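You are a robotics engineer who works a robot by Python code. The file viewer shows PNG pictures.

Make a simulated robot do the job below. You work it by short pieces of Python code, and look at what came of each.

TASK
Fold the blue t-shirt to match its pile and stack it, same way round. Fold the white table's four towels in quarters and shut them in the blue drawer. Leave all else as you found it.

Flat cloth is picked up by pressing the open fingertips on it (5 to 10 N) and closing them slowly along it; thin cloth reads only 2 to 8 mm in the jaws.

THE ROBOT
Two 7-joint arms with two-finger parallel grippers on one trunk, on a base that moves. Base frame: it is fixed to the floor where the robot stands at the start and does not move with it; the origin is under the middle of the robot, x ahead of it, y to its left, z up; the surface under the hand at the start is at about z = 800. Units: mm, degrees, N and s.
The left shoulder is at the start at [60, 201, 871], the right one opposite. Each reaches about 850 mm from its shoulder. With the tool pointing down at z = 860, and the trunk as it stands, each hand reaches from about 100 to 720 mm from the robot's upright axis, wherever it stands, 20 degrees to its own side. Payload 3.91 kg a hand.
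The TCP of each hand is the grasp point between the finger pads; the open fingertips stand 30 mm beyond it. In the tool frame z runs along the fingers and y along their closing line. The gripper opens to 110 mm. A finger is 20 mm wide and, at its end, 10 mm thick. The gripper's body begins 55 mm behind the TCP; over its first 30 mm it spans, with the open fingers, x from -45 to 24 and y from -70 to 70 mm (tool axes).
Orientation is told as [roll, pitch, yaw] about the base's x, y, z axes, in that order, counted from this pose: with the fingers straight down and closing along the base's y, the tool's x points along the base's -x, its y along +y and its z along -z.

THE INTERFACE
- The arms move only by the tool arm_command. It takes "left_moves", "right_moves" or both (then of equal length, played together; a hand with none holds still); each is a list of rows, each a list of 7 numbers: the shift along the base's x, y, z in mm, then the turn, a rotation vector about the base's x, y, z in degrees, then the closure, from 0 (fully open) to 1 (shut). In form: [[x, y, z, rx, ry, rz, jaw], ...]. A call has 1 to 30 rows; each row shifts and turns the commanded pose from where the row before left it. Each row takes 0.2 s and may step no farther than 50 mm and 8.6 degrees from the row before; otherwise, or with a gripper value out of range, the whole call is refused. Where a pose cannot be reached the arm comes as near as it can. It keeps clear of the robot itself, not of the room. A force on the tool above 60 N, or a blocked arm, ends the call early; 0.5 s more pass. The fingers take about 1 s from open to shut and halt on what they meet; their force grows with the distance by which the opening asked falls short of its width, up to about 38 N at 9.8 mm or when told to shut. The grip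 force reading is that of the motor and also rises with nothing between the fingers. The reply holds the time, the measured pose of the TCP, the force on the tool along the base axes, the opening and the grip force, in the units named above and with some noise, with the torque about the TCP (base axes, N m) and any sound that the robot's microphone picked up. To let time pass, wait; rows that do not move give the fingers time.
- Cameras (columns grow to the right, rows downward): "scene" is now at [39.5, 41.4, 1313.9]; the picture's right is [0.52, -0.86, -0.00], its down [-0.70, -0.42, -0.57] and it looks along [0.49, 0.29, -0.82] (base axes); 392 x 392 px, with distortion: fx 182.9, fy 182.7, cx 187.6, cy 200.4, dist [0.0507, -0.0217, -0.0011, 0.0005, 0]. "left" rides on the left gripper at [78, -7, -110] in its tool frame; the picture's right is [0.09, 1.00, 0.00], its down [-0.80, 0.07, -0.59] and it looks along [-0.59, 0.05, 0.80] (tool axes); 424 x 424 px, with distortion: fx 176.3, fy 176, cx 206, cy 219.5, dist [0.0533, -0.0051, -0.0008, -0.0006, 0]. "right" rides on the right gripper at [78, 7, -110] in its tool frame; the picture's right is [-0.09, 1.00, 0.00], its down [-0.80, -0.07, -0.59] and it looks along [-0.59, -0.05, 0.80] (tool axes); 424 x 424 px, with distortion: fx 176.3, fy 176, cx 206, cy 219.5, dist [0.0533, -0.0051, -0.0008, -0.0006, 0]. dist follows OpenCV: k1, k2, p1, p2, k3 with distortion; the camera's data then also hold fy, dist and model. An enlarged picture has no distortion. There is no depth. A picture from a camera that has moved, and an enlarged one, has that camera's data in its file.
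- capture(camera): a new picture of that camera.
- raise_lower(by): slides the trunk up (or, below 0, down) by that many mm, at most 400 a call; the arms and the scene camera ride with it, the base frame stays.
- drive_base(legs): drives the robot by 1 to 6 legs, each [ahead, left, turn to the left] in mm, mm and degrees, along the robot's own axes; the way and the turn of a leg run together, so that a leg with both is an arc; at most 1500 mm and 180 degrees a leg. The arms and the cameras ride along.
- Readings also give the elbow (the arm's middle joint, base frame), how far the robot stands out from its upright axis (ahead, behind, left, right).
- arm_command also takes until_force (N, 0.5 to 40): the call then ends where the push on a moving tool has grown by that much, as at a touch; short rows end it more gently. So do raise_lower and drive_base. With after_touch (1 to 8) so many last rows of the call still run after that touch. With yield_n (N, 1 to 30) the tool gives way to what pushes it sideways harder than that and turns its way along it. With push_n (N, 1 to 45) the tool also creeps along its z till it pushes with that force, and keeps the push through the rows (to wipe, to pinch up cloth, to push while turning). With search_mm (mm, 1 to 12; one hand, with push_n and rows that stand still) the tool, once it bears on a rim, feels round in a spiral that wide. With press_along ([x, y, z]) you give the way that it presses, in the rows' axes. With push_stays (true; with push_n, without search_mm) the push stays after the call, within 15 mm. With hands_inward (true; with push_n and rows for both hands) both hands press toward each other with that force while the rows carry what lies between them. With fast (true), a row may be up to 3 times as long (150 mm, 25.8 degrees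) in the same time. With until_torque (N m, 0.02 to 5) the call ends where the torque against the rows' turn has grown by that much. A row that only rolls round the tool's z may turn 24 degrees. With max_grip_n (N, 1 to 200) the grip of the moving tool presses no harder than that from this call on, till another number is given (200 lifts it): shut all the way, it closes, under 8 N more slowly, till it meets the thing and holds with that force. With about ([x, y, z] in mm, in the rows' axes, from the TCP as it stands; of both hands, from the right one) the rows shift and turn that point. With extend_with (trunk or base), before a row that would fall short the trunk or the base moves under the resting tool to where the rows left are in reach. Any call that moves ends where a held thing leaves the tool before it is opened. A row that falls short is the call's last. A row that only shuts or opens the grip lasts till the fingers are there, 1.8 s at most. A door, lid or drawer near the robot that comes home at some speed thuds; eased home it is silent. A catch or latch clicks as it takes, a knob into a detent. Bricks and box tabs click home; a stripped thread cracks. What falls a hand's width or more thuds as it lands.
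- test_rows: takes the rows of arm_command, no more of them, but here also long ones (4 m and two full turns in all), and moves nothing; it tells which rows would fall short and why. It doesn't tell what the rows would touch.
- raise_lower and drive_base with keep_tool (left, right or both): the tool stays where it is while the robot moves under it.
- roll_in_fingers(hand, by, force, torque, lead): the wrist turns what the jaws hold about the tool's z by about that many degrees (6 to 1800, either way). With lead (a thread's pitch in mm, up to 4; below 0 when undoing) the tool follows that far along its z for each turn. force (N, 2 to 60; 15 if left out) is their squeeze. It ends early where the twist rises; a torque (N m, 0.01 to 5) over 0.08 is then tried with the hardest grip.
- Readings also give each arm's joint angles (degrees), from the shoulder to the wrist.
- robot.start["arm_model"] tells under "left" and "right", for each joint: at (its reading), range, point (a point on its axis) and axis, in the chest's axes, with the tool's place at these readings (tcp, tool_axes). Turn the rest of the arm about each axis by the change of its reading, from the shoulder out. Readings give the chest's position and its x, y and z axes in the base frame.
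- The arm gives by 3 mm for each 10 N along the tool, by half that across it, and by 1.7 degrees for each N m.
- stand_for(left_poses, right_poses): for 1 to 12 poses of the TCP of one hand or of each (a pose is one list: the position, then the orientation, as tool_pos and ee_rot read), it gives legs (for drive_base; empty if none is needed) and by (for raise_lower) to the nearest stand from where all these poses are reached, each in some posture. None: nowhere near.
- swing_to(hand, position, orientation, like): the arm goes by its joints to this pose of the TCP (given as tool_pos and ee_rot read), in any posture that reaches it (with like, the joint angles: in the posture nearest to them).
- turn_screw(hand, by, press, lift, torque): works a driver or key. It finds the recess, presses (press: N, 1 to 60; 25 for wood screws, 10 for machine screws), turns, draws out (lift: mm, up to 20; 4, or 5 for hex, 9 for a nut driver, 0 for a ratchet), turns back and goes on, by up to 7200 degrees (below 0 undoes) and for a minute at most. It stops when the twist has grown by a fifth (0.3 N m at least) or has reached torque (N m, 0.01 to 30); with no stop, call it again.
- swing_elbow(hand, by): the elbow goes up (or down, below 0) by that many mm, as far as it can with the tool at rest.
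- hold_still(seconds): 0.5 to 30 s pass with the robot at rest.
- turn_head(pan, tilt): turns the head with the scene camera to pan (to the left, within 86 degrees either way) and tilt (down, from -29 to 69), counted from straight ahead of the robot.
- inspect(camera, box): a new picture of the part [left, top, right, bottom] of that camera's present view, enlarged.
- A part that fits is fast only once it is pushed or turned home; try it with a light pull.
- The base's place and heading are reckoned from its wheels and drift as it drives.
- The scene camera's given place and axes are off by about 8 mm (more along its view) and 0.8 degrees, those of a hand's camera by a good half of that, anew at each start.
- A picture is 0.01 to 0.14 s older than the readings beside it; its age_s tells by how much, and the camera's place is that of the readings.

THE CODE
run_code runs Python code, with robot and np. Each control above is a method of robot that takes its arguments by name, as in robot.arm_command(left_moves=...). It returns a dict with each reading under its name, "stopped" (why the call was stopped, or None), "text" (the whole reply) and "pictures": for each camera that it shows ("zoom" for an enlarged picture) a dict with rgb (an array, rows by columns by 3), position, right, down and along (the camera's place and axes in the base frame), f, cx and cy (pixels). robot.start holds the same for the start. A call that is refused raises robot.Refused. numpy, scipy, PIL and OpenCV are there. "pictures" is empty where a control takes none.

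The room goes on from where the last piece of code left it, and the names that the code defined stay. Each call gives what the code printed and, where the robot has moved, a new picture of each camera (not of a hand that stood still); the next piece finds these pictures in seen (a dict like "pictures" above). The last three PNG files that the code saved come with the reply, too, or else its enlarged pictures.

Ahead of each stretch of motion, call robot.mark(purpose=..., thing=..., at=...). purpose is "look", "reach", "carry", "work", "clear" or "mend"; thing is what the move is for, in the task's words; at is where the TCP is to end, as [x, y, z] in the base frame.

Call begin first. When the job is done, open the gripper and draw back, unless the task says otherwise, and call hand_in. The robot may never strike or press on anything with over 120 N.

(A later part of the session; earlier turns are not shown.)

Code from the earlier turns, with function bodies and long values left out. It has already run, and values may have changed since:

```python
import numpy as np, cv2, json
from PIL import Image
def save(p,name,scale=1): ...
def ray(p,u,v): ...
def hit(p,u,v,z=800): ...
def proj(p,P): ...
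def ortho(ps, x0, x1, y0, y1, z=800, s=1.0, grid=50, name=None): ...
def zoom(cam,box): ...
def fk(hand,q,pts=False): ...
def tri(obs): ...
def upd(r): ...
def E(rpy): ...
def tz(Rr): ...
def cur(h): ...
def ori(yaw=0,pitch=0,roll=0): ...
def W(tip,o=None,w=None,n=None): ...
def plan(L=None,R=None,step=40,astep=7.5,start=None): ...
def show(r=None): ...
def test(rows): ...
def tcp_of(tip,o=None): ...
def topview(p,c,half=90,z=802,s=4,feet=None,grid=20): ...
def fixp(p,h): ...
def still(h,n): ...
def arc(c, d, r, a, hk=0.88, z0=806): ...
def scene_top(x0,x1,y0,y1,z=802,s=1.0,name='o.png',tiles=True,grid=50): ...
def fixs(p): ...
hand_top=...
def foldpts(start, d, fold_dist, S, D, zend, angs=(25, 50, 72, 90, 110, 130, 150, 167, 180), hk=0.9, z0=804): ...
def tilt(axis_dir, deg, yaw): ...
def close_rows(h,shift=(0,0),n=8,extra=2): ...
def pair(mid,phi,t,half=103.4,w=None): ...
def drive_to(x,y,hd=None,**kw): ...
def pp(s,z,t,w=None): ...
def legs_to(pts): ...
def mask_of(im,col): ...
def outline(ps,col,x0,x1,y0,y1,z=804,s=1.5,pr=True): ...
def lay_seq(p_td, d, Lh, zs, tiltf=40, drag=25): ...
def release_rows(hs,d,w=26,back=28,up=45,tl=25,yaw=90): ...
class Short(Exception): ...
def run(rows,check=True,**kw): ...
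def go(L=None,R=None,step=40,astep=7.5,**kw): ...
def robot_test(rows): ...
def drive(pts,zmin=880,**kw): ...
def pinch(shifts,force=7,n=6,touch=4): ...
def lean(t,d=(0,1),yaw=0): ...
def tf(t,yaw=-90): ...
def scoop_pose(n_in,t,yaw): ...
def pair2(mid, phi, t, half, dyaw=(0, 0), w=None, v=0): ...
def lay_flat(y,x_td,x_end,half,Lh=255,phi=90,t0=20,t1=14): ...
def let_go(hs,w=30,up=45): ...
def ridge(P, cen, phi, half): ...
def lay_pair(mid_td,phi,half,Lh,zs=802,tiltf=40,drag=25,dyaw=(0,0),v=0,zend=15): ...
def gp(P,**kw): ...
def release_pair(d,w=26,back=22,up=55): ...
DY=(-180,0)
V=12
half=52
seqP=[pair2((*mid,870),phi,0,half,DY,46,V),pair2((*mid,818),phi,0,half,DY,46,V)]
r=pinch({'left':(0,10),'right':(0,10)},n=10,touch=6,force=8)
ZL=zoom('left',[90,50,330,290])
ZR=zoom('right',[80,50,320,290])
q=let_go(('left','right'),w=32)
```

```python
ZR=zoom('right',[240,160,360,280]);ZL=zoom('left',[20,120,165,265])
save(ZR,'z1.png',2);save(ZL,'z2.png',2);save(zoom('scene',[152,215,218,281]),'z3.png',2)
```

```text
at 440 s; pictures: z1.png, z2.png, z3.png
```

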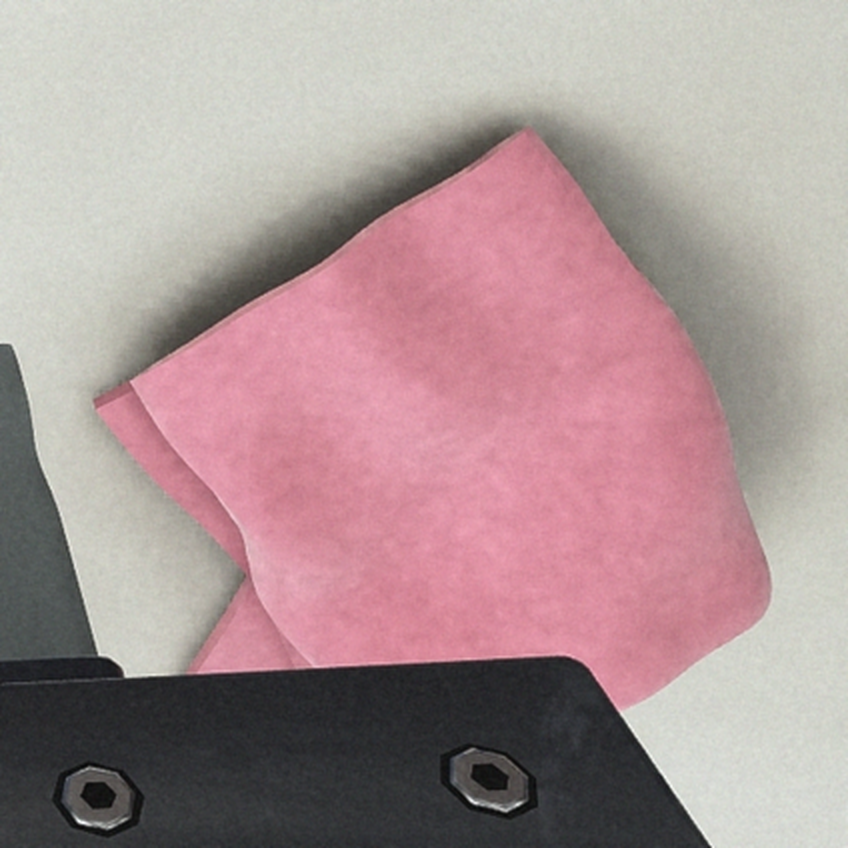

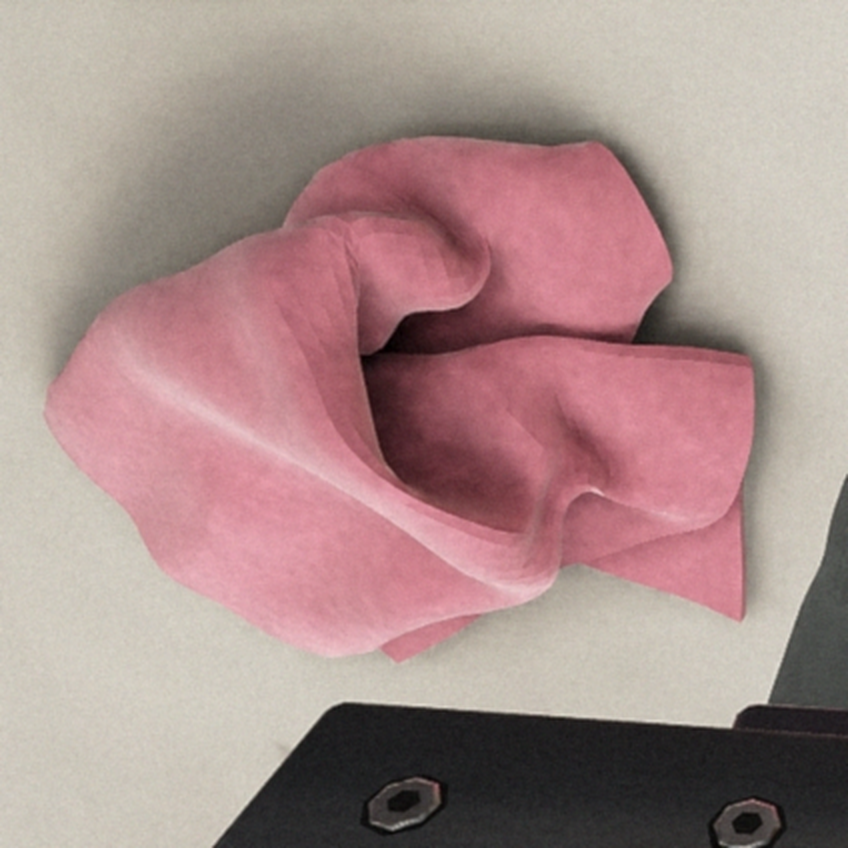

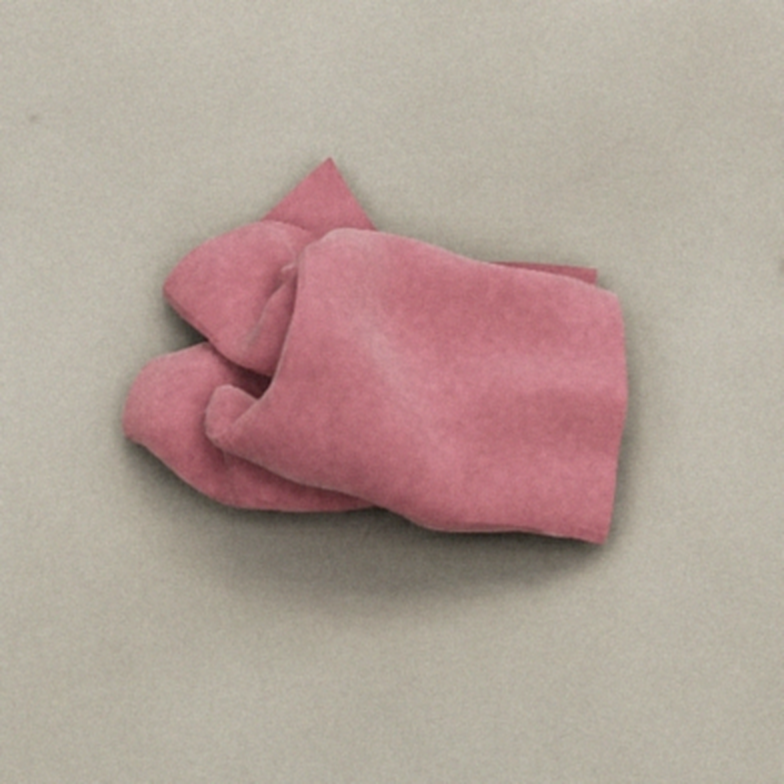

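```python
robot.mark(purpose='mend',thing='pink towel: take two corners to lay it flat again',at=[664,-203,833])
go([W([668,-195,880],ori(0),26),W([665,-203,845],ori(0),26)],None)
hand_top((655,-203),None,half=60,z=804,s=6,fl=[(664,-203,0,26)])
```

```text
t 442.3 stopped: None base [138.1, -249.8, 0.4]
  left tip [ 665.3 -203.9  845.4] rot [0.2, 0.1, 0.0] F [-0.2, 0.1, 0.1] w 26.2 g 0.1 q [-14, 65, 2, 80, -31, 44, 39]
  right tip [ 619.6 -450.8  928.6] rot [-0.2, 0.0, 50.0] F [0.3, 0.1, 0.2] w 32.0 g 0.1 q [-14, 42, -19, 100, -12, 40, -41]
at 442 s; pictures: scene, left, o1.png
```

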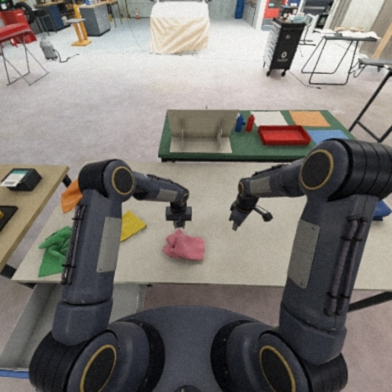

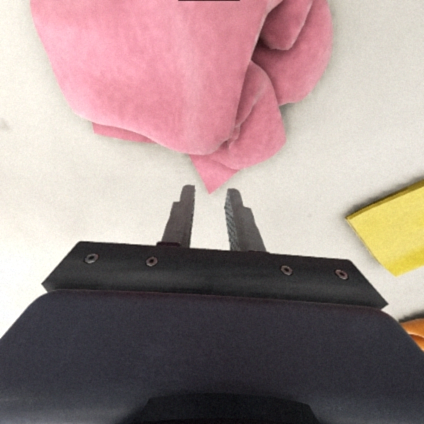

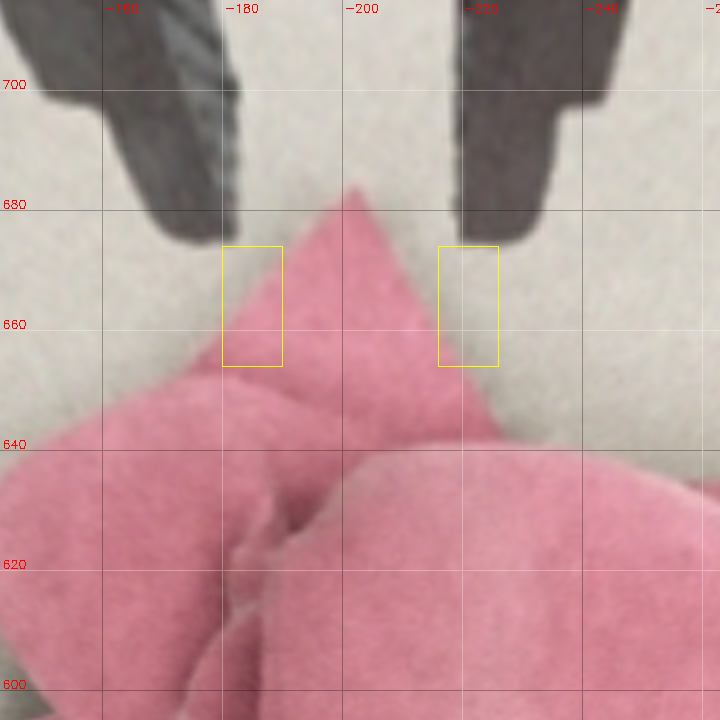

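```python
go([W([661,-198,812],ori(-8),26,n=3)],None)
r=pinch({'left':(6,-1)},n=6,touch=5,force=7)
if r['left_width']>1:
    go([W([690,-185,835],ori(0)),W([745,-135,865],ori(20)),W([790,-90,875],ori(40))],None,step=22)
    _=scene_top(450,850,-420,-20,s=2.5,z=806,grid=25)
```

```text
t 443.9 stopped: None base [138.1, -249.8, 0.4]
  left tip [ 661.  -197.   812.6] rot [0.3, -0.2, -7.9] F [0.3, 0.0, 0.0] w 26.2 g 0.0 q [-12, 68, 2, 81, -34, 41, 33]
  right tip [ 619.8 -450.9  928.5] rot [-0.2, 0.0, 50.0] F [0.2, -0.2, -0.1] w 32.0 g 0.0 q [-14, 42, -19, 100, -12, 40, -41]
t 446.6 stopped: None base [138.1, -249.8, 0.4]
  left tip [ 667.7 -198.3  803.6] rot [0.0, 0.0, -7.9] F [-1.9, -0.1, 7.7] w 0.0 g 29.5 q [-12, 70, 2, 78, -34, 41, 32]
  right tip [ 619.6 -450.9  928.5] rot [-0.2, 0.0, 50.0] F [0.2, -0.2, 0.1] w 32.0 g 0.1 q [-14, 42, -19, 100, -12, 40, -41]
at 447 s; pictures: scene, left
```

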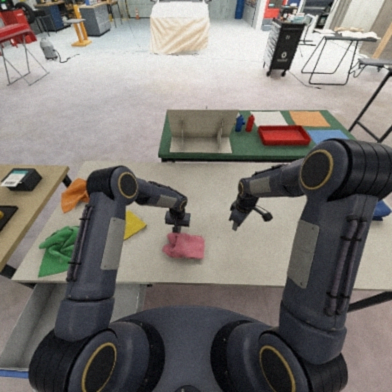

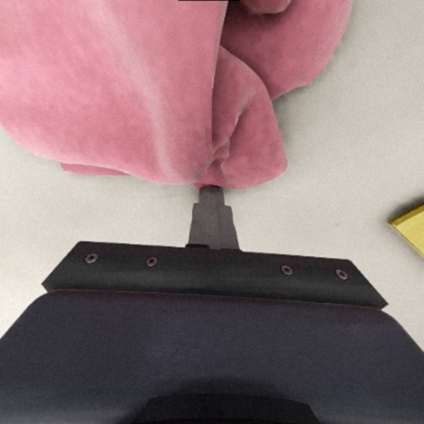

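```python
r=run({'left':[[10,3,0,0,0,0,1.0] for _ in range(6)]},push_n=4);show()
p,o=cur('left')
go([W(p+[0,0,15],None,10),W(p+[-5,0,45],ori(0),36)],None)
_=scene_top(450,850,-420,-20,s=2.5,z=806,grid=25)
hand_top((690,-200),None,half=100,z=804,s=4)
```

```text
t 448.2 stopped: None base [138.1, -249.8, 0.4]
  left tip [ 727.8 -180.2  804. ] rot [0.0, 0.1, -7.9] F [-1.2, -0.1, 4.4] w 0.0 g 29.3 q [-8, 75, 4, 62, -32, 50, 23]
  right tip [ 619.8 -450.8  928.6] rot [-0.2, 0.0, 50.0] F [0.1, 0.2, 0.2] w 32.0 g 0.0 q [-14, 42, -19, 100, -12, 40, -41]
t 449.4 stopped: None base [138.1, -249.8, 0.4]
  left tip [ 722.7 -180.3  847.9] rot [0.0, -0.3, 0.1] F [0.2, 0.0, 0.0] w 36.0 g 0.1 q [-10, 69, 3, 67, -29, 52, 31]
  right tip [ 619.8 -450.8  928.7] rot [-0.2, 0.0, 50.0] F [0.4, 0.2, 0.2] w 32.0 g 0.0 q [-14, 42, -19, 100, -12, 40, -41]
at 449 s; pictures: scene, left, o.png, o1.png
```

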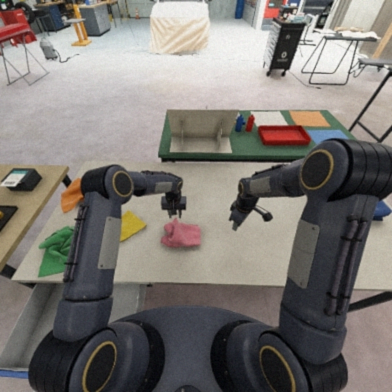

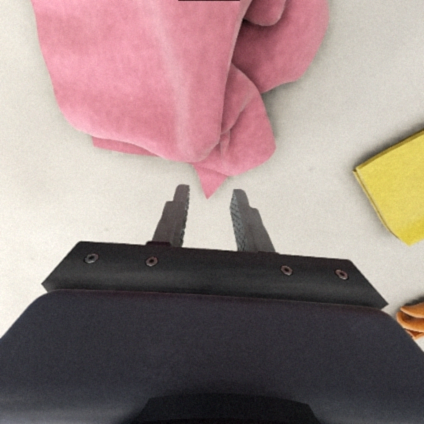

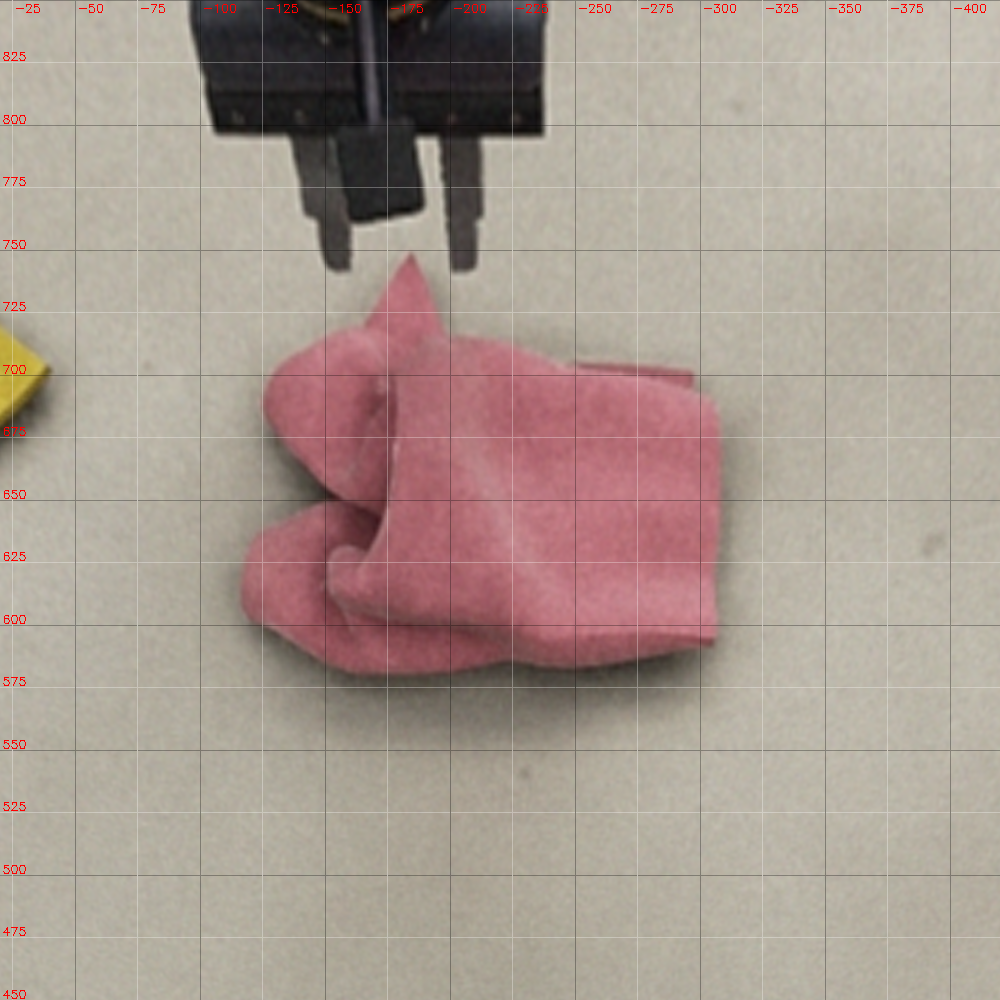

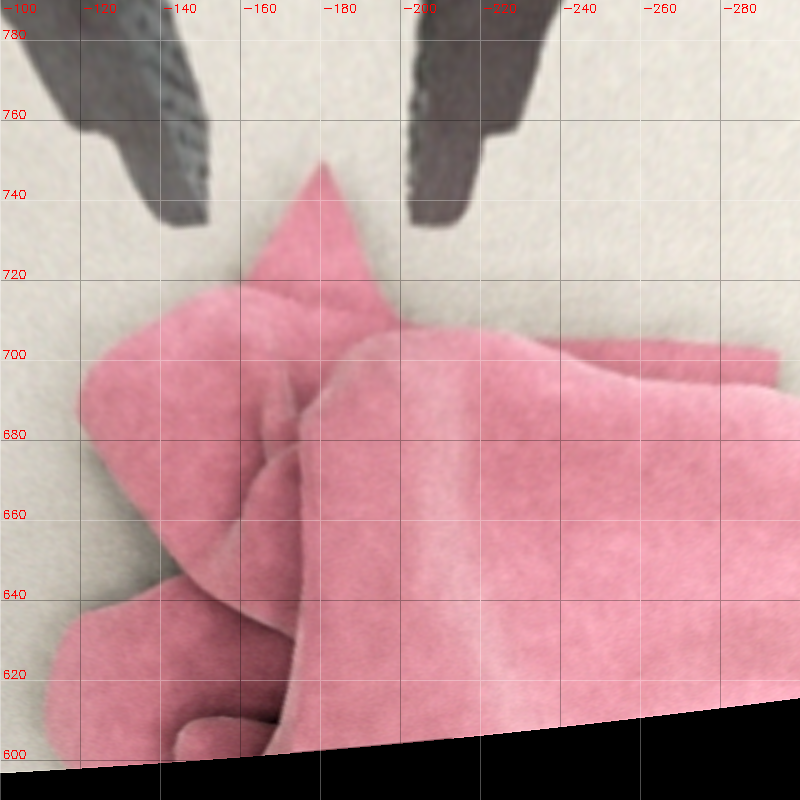

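```python
n_in=np.array([-1.,0.]);osc=tilt((1,0),3,-90)
print(tz(osc))
go([W([738,-178,845],osc,34),W([738,-178,811],osc,34,n=3)],None)
r=pinch({'left':(-13,0,-0.8)},n=10,touch=6,force=8)
save(zoom('left',[130,110,300,280]),'z1.png',2)
```

```text
[-0.05233596  0.         -0.99862953]
t 453.0 stopped: None base [138.1, -249.8, 0.4]
  left tip [ 738.  -177.6  811.3] rot [-2.8, 0.0, -90.1] F [0.0, -0.2, -0.2] w 36.0 g 0.1 q [-1, 79, 20, 56, -46, 61, -56]
  right tip [ 619.8 -450.7  928.6] rot [-0.2, 0.0, 50.0] F [0.4, 0.0, 0.2] w 32.0 g 0.1 q [-14, 42, -19, 100, -12, 40, -41]
t 456.5 stopped: None base [138.1, -249.8, 0.4]
  left tip [ 726.6 -177.9  804.7] rot [-2.8, 0.1, -90.1] F [1.8, 0.0, 8.1] w 2.5 g 13.6 q [0, 78, 19, 59, -46, 59, -54]
  right tip [ 619.7 -450.8  928.6] rot [-0.2, 0.0, 50.0] F [0.5, 0.1, 0.2] w 32.0 g 0.1 q [-14, 42, -19, 100, -12, 40, -41]
at 457 s; pictures: scene, left, z1.png
```

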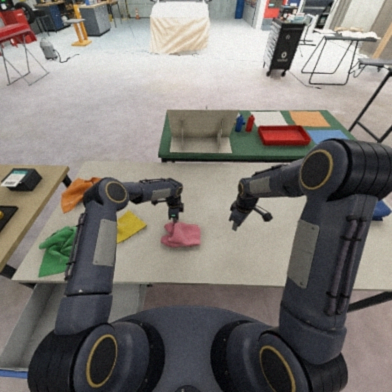

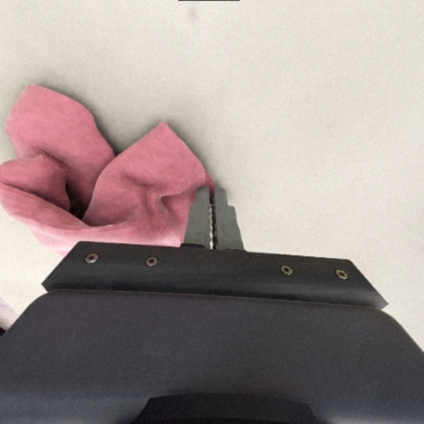

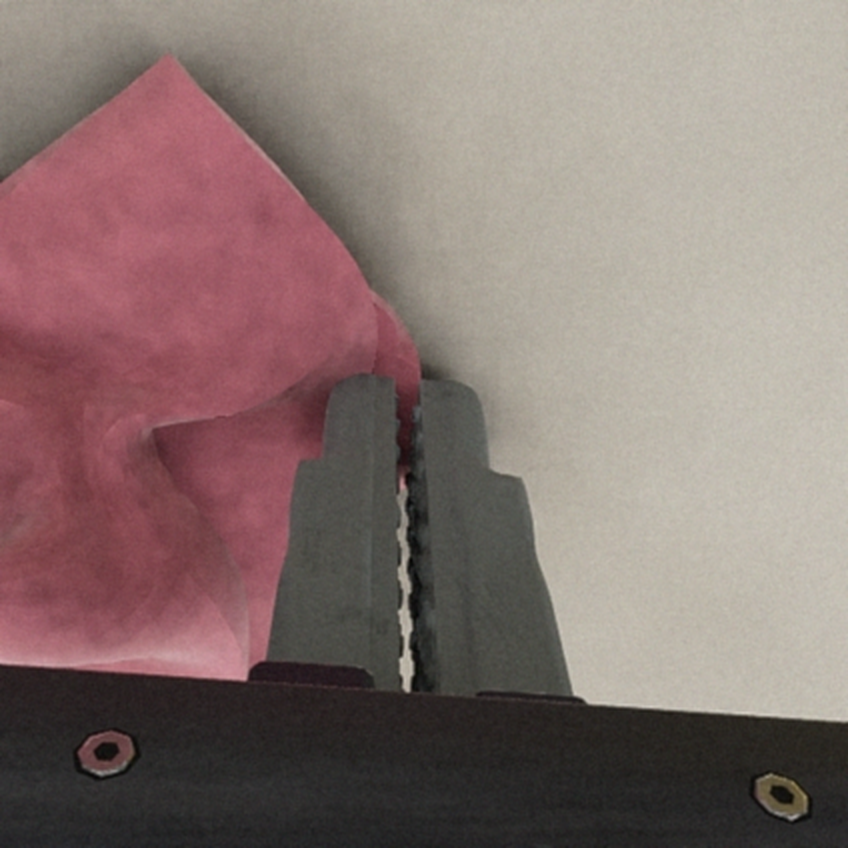

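```python
go([W([735,-170,850],ori(-90)),W([745,-130,930],ori(-80)),W([745,-80,1000],ori(-60))],None,step=25)
_=scene_top(450,850,-420,-20,s=2.5,z=806,grid=25)
save(zoom('scene',[125,170,225,270]),'z1.png',2)
```

```text
t 459.5 stopped: None base [138.1, -249.8, 0.4]
  left tip [742.8 -80.2 995.9] rot [0.0, 0.0, -60.1] F [-0.2, 0.0, -0.2] w 2.5 g 13.7 q [2, 53, 17, 64, -36, 71, -37]
  right tip [ 619.7 -450.5  928.6] rot [-0.2, 0.1, 50.0] F [0.2, 0.2, 0.0] w 32.0 g 0.0 q [-14, 42, -19, 100, -12, 40, -41]
at 461 s; pictures: scene, left, o.png, z1.png
```

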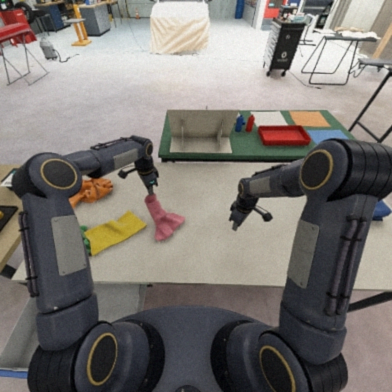

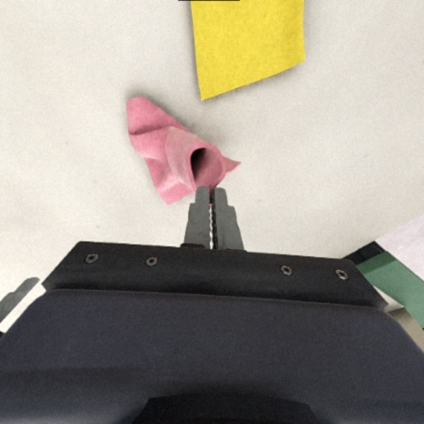

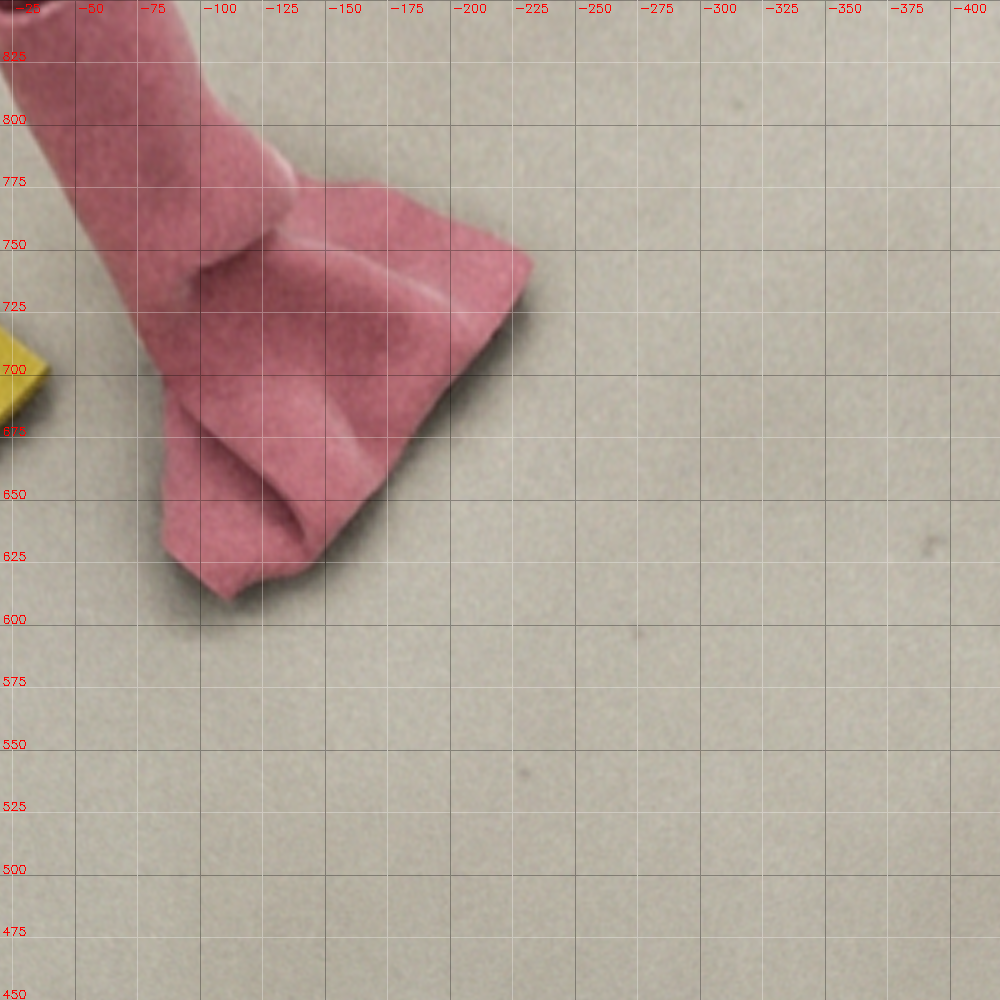

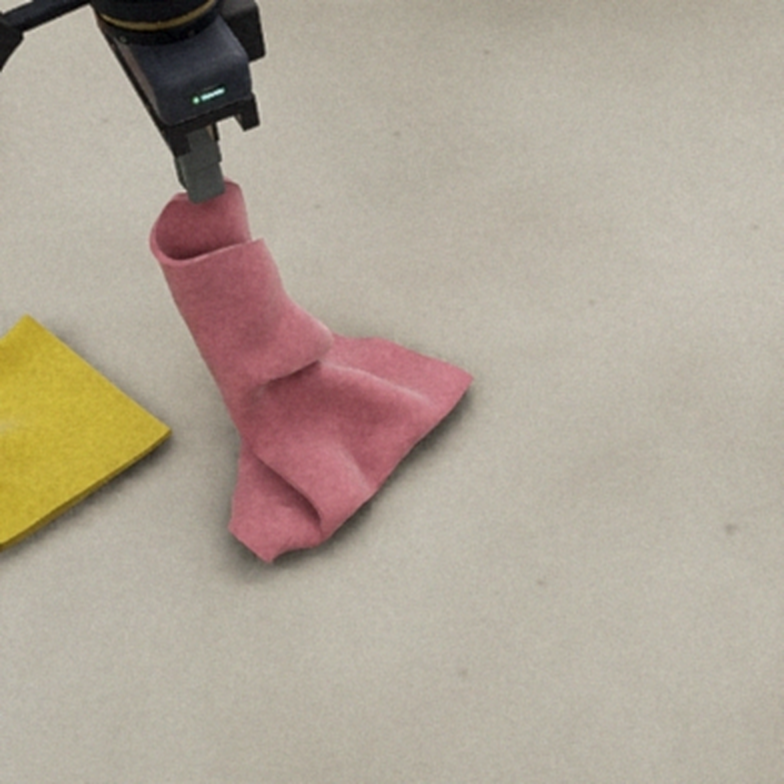

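```python
go([W([720,-130,1100],tf(10,-60)),W([690,-190,1230],tf(35,-60))],None,step=35)
robot.hold_still(seconds=1.0)
save(zoom('scene',[120,110,250,240]),'z1.png',2)
save(zoom('left',[60,40,300,280]),'z2.png',2)
```

```text
t 463.9 stopped: None base [138.1, -249.8, 0.4]
  left tip [ 689.2 -189.9 1229.9] rot [31.0, -16.5, -64.7] F [-0.6, 2.1, 0.6] w 2.5 g 13.9 q [-19, 24, 19, 86, -50, 61, -9]
  right tip [ 619.7 -450.7  928.6] rot [-0.2, 0.1, 50.0] F [0.2, -0.1, -0.2] w 32.0 g 0.0 q [-14, 42, -19, 100, -12, 40, -41]
at 466 s; pictures: scene, left, z1.png, z2.png
```

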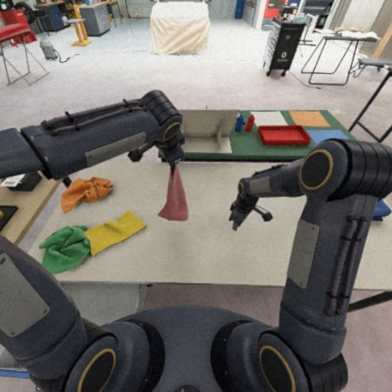

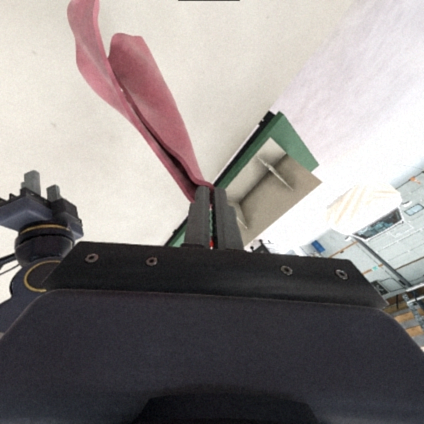

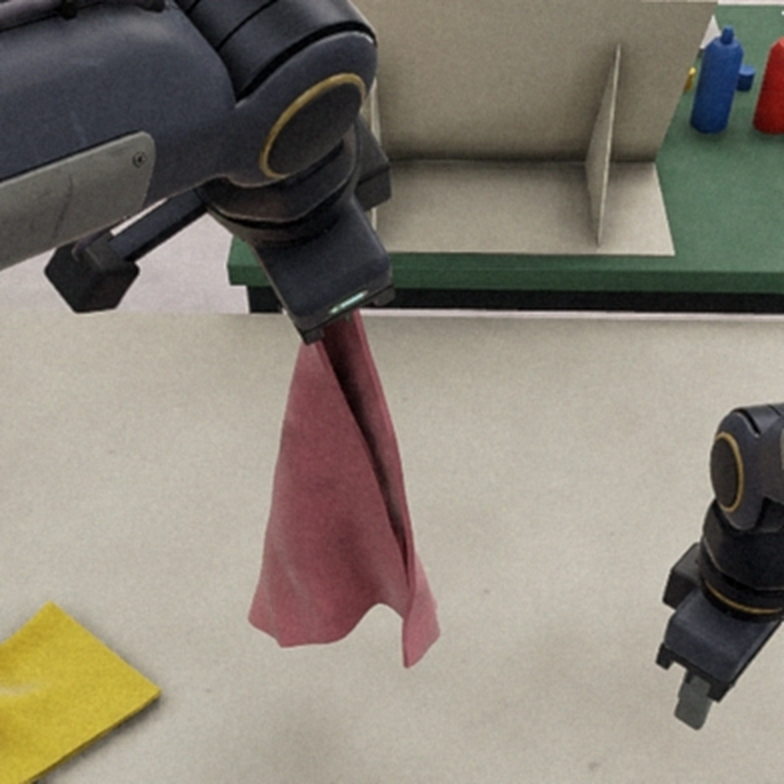

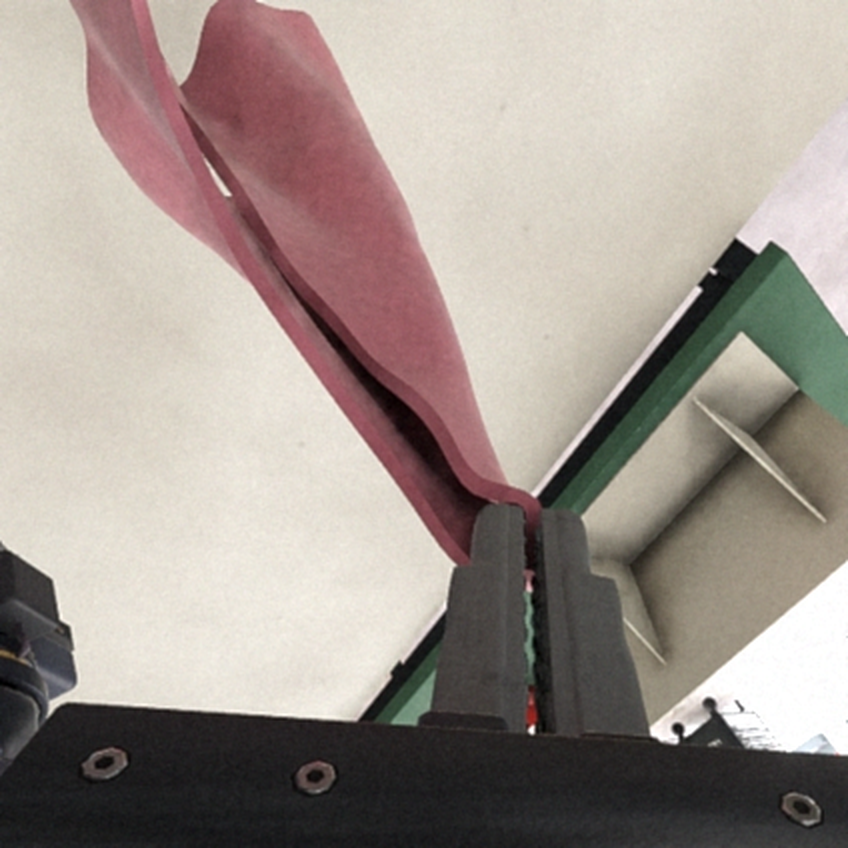

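```python
show()
import inspect as _i
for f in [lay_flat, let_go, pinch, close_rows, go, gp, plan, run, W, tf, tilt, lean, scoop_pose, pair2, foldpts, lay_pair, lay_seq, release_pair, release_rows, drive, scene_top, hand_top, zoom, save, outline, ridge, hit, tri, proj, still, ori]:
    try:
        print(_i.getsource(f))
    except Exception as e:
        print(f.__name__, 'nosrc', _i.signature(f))
p=robot.capture(camera='scene')['pictures']['scene']
save(p,'s.png',2)
p=robot.capture(camera='right')['pictures']['right']
save(p,'r.png',2)
p=robot.capture(camera='left')['pictures']['left']
save(p,'l.png',2)
```

```text
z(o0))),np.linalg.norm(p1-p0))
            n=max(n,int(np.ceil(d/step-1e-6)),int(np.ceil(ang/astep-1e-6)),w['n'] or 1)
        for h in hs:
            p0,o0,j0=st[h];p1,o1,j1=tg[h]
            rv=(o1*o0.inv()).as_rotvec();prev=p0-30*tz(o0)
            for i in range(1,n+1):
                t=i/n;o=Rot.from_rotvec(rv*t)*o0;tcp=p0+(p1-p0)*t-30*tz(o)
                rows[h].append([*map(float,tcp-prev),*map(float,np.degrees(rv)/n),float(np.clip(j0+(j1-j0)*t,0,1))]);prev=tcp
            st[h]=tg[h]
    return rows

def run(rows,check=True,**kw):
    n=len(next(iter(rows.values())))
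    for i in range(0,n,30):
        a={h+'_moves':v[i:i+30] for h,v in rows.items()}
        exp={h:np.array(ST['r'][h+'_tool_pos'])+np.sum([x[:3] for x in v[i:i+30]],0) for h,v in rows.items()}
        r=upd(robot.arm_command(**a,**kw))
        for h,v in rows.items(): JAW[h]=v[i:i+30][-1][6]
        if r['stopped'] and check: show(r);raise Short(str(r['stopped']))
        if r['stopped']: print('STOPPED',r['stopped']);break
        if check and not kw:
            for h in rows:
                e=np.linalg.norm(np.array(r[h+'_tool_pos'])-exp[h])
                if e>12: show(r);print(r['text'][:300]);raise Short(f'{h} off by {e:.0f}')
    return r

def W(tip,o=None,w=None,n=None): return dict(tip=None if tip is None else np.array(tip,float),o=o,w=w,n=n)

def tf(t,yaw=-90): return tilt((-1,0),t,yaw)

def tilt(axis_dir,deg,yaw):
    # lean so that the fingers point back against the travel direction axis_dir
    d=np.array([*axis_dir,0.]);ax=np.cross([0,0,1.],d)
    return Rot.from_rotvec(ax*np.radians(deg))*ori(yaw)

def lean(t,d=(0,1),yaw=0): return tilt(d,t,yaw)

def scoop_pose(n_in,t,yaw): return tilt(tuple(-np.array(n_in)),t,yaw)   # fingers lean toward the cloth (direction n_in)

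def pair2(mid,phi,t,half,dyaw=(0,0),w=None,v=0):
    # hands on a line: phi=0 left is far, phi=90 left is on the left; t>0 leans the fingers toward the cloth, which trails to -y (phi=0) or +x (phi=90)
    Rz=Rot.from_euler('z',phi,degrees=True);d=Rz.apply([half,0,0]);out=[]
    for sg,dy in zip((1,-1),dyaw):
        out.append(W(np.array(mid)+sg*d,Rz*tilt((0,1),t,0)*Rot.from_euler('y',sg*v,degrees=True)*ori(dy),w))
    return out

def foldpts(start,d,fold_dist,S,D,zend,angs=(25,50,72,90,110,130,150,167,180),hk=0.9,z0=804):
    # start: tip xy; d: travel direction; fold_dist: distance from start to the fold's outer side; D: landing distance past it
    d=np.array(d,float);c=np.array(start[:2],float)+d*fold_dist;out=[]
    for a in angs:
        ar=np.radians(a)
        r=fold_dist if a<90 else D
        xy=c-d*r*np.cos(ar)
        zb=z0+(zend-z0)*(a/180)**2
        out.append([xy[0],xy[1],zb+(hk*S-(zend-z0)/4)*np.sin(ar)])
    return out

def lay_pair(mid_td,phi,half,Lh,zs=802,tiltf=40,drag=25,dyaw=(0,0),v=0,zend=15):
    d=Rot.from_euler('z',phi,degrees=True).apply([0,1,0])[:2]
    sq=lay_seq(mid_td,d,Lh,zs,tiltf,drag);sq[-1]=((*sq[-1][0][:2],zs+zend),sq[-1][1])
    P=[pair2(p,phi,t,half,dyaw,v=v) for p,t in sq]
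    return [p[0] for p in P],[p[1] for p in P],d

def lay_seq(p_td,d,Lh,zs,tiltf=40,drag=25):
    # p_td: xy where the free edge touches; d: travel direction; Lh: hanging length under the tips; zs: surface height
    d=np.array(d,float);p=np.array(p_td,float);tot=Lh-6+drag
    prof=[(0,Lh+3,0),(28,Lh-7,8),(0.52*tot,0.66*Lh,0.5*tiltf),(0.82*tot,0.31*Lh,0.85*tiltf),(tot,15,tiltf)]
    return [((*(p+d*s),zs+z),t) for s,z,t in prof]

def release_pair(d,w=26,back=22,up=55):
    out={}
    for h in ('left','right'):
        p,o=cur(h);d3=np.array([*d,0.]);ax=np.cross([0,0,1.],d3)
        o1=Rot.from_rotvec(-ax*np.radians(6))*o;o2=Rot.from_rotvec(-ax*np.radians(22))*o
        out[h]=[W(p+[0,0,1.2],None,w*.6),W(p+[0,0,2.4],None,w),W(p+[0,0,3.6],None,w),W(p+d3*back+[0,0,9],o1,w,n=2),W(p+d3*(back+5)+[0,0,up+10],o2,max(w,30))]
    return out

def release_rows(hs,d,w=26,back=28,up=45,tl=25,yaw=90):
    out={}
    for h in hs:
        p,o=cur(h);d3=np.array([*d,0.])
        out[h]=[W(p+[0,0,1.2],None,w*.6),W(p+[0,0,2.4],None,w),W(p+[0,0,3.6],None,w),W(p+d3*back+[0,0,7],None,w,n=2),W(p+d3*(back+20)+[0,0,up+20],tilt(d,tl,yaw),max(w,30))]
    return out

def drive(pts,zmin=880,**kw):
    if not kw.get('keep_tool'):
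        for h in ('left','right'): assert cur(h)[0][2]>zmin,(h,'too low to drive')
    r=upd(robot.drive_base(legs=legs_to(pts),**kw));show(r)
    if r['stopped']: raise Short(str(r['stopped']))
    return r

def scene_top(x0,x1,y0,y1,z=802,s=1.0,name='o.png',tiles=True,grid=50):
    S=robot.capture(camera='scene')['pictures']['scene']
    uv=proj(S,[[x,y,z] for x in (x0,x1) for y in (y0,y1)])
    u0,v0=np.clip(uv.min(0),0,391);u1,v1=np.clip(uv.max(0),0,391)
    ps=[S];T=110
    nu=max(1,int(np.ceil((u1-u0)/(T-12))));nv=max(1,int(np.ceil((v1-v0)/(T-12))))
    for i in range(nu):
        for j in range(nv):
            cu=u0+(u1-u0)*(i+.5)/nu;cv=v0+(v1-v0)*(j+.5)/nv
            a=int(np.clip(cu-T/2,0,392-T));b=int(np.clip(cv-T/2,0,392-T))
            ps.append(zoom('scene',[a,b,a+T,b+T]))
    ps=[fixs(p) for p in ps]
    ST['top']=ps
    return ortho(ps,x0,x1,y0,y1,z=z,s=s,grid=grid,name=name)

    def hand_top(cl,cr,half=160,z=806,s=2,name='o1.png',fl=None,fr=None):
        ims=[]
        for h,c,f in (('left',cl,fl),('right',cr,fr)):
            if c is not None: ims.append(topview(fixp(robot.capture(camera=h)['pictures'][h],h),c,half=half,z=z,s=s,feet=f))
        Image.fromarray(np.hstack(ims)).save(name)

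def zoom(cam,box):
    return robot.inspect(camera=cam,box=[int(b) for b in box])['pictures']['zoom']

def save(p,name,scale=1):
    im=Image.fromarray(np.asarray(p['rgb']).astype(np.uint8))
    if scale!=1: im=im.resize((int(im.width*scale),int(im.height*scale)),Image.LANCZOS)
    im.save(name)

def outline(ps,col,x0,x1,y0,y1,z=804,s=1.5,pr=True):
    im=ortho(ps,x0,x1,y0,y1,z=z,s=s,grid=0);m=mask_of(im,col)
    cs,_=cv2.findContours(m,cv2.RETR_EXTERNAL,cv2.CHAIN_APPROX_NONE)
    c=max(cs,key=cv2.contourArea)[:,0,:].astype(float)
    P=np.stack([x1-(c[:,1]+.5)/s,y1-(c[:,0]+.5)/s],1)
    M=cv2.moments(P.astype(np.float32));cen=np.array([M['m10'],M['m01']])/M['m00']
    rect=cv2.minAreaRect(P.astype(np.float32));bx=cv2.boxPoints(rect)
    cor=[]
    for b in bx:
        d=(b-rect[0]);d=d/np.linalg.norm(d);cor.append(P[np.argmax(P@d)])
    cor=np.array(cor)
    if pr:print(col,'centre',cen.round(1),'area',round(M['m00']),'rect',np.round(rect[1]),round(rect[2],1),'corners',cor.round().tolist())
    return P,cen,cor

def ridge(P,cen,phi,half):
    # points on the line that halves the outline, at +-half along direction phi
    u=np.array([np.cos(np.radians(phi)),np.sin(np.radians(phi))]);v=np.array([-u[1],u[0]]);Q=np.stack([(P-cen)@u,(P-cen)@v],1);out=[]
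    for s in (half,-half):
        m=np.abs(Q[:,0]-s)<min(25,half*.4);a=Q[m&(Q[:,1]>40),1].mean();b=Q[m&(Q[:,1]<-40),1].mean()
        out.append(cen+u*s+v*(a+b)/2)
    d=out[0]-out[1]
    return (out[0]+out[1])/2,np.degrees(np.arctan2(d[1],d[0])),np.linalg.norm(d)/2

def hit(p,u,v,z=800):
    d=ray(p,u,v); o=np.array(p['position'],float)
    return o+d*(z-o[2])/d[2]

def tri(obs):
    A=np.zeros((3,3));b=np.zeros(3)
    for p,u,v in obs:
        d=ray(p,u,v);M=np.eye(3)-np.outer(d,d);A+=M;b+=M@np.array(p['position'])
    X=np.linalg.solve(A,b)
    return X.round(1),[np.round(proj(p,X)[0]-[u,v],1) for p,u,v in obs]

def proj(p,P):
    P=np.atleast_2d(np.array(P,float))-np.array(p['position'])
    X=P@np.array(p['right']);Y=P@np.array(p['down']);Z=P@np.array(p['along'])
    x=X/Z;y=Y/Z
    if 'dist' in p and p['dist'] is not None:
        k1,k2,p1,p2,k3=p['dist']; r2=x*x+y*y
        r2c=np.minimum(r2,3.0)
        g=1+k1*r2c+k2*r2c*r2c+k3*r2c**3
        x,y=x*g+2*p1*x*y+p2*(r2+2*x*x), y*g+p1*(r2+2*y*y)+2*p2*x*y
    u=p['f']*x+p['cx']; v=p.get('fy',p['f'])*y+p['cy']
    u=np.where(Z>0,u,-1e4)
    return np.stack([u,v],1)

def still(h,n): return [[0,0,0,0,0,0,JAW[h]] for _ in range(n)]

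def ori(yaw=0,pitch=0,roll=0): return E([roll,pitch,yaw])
at 470 s; pictures: s.png, r.png, l.png
```

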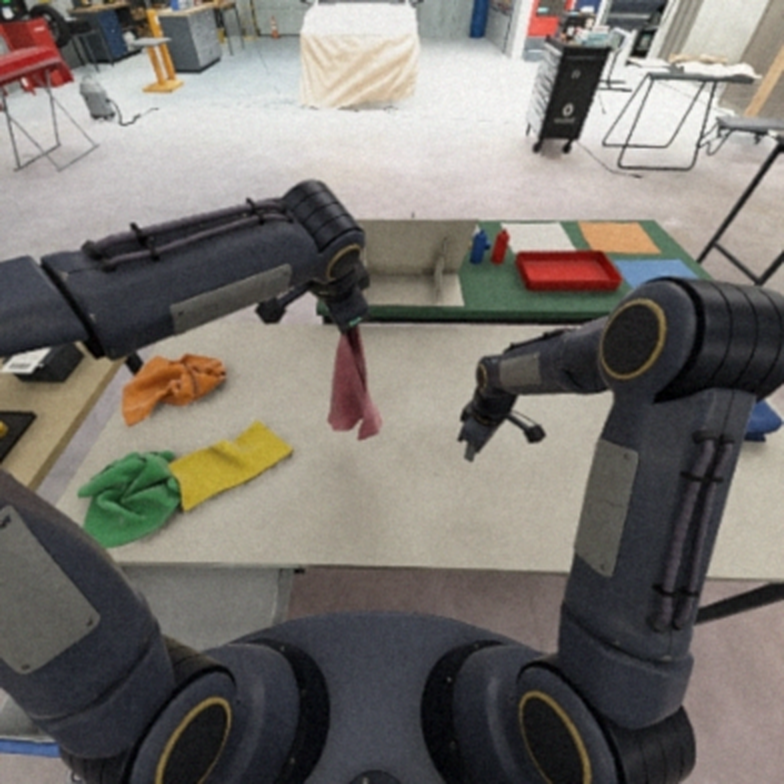

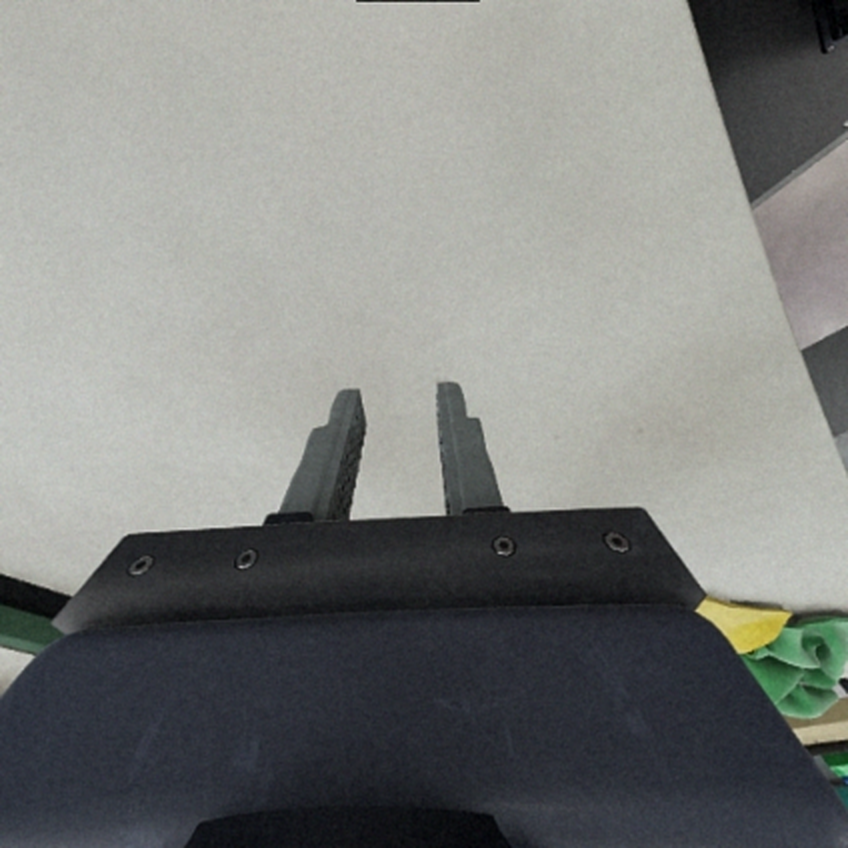

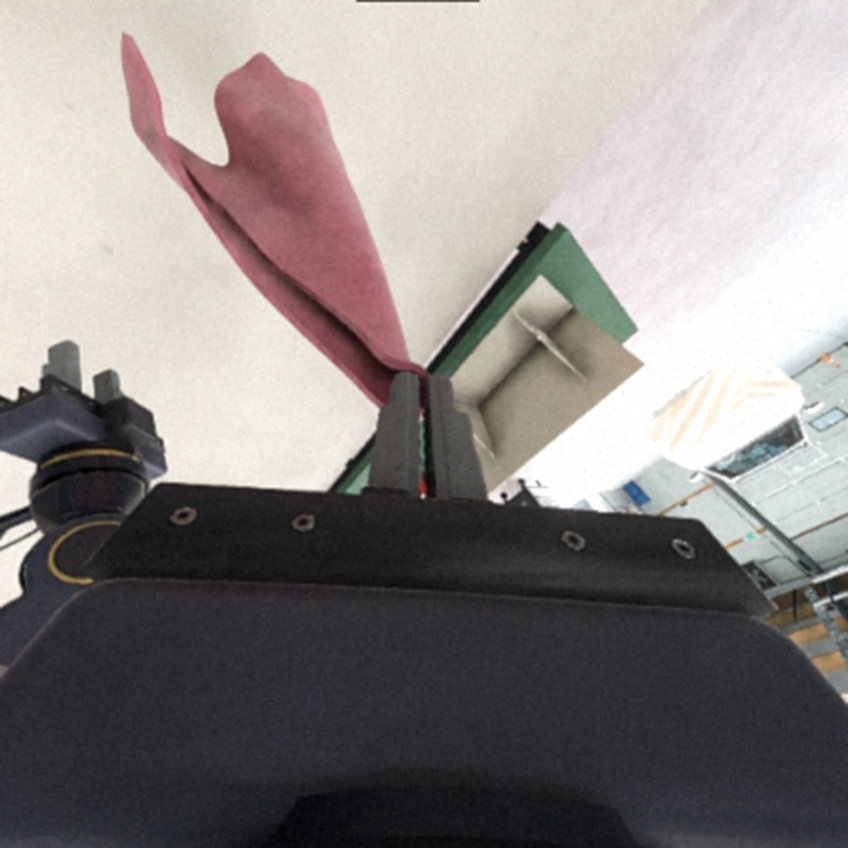

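```python
show()
z1=zoom('scene',[140,150,220,230]);save(z1,'z1.png',2)
z2=zoom('left',[30,0,250,220]);save(z2,'z2.png',2)
```

```text
t 463.9 stopped: None base [138.1, -249.8, 0.4]
  left tip [ 689.2 -189.9 1229.9] rot [31.0, -16.5, -64.7] F [-0.6, 2.1, 0.6] w 2.5 g 13.9 q [-19, 24, 19, 86, -50, 61, -9]
  right tip [ 619.7 -450.7  928.6] rot [-0.2, 0.1, 50.0] F [0.2, -0.1, -0.2] w 32.0 g 0.0 q [-14, 42, -19, 100, -12, 40, -41]
at 471 s; pictures: z1.png, z2.png
```

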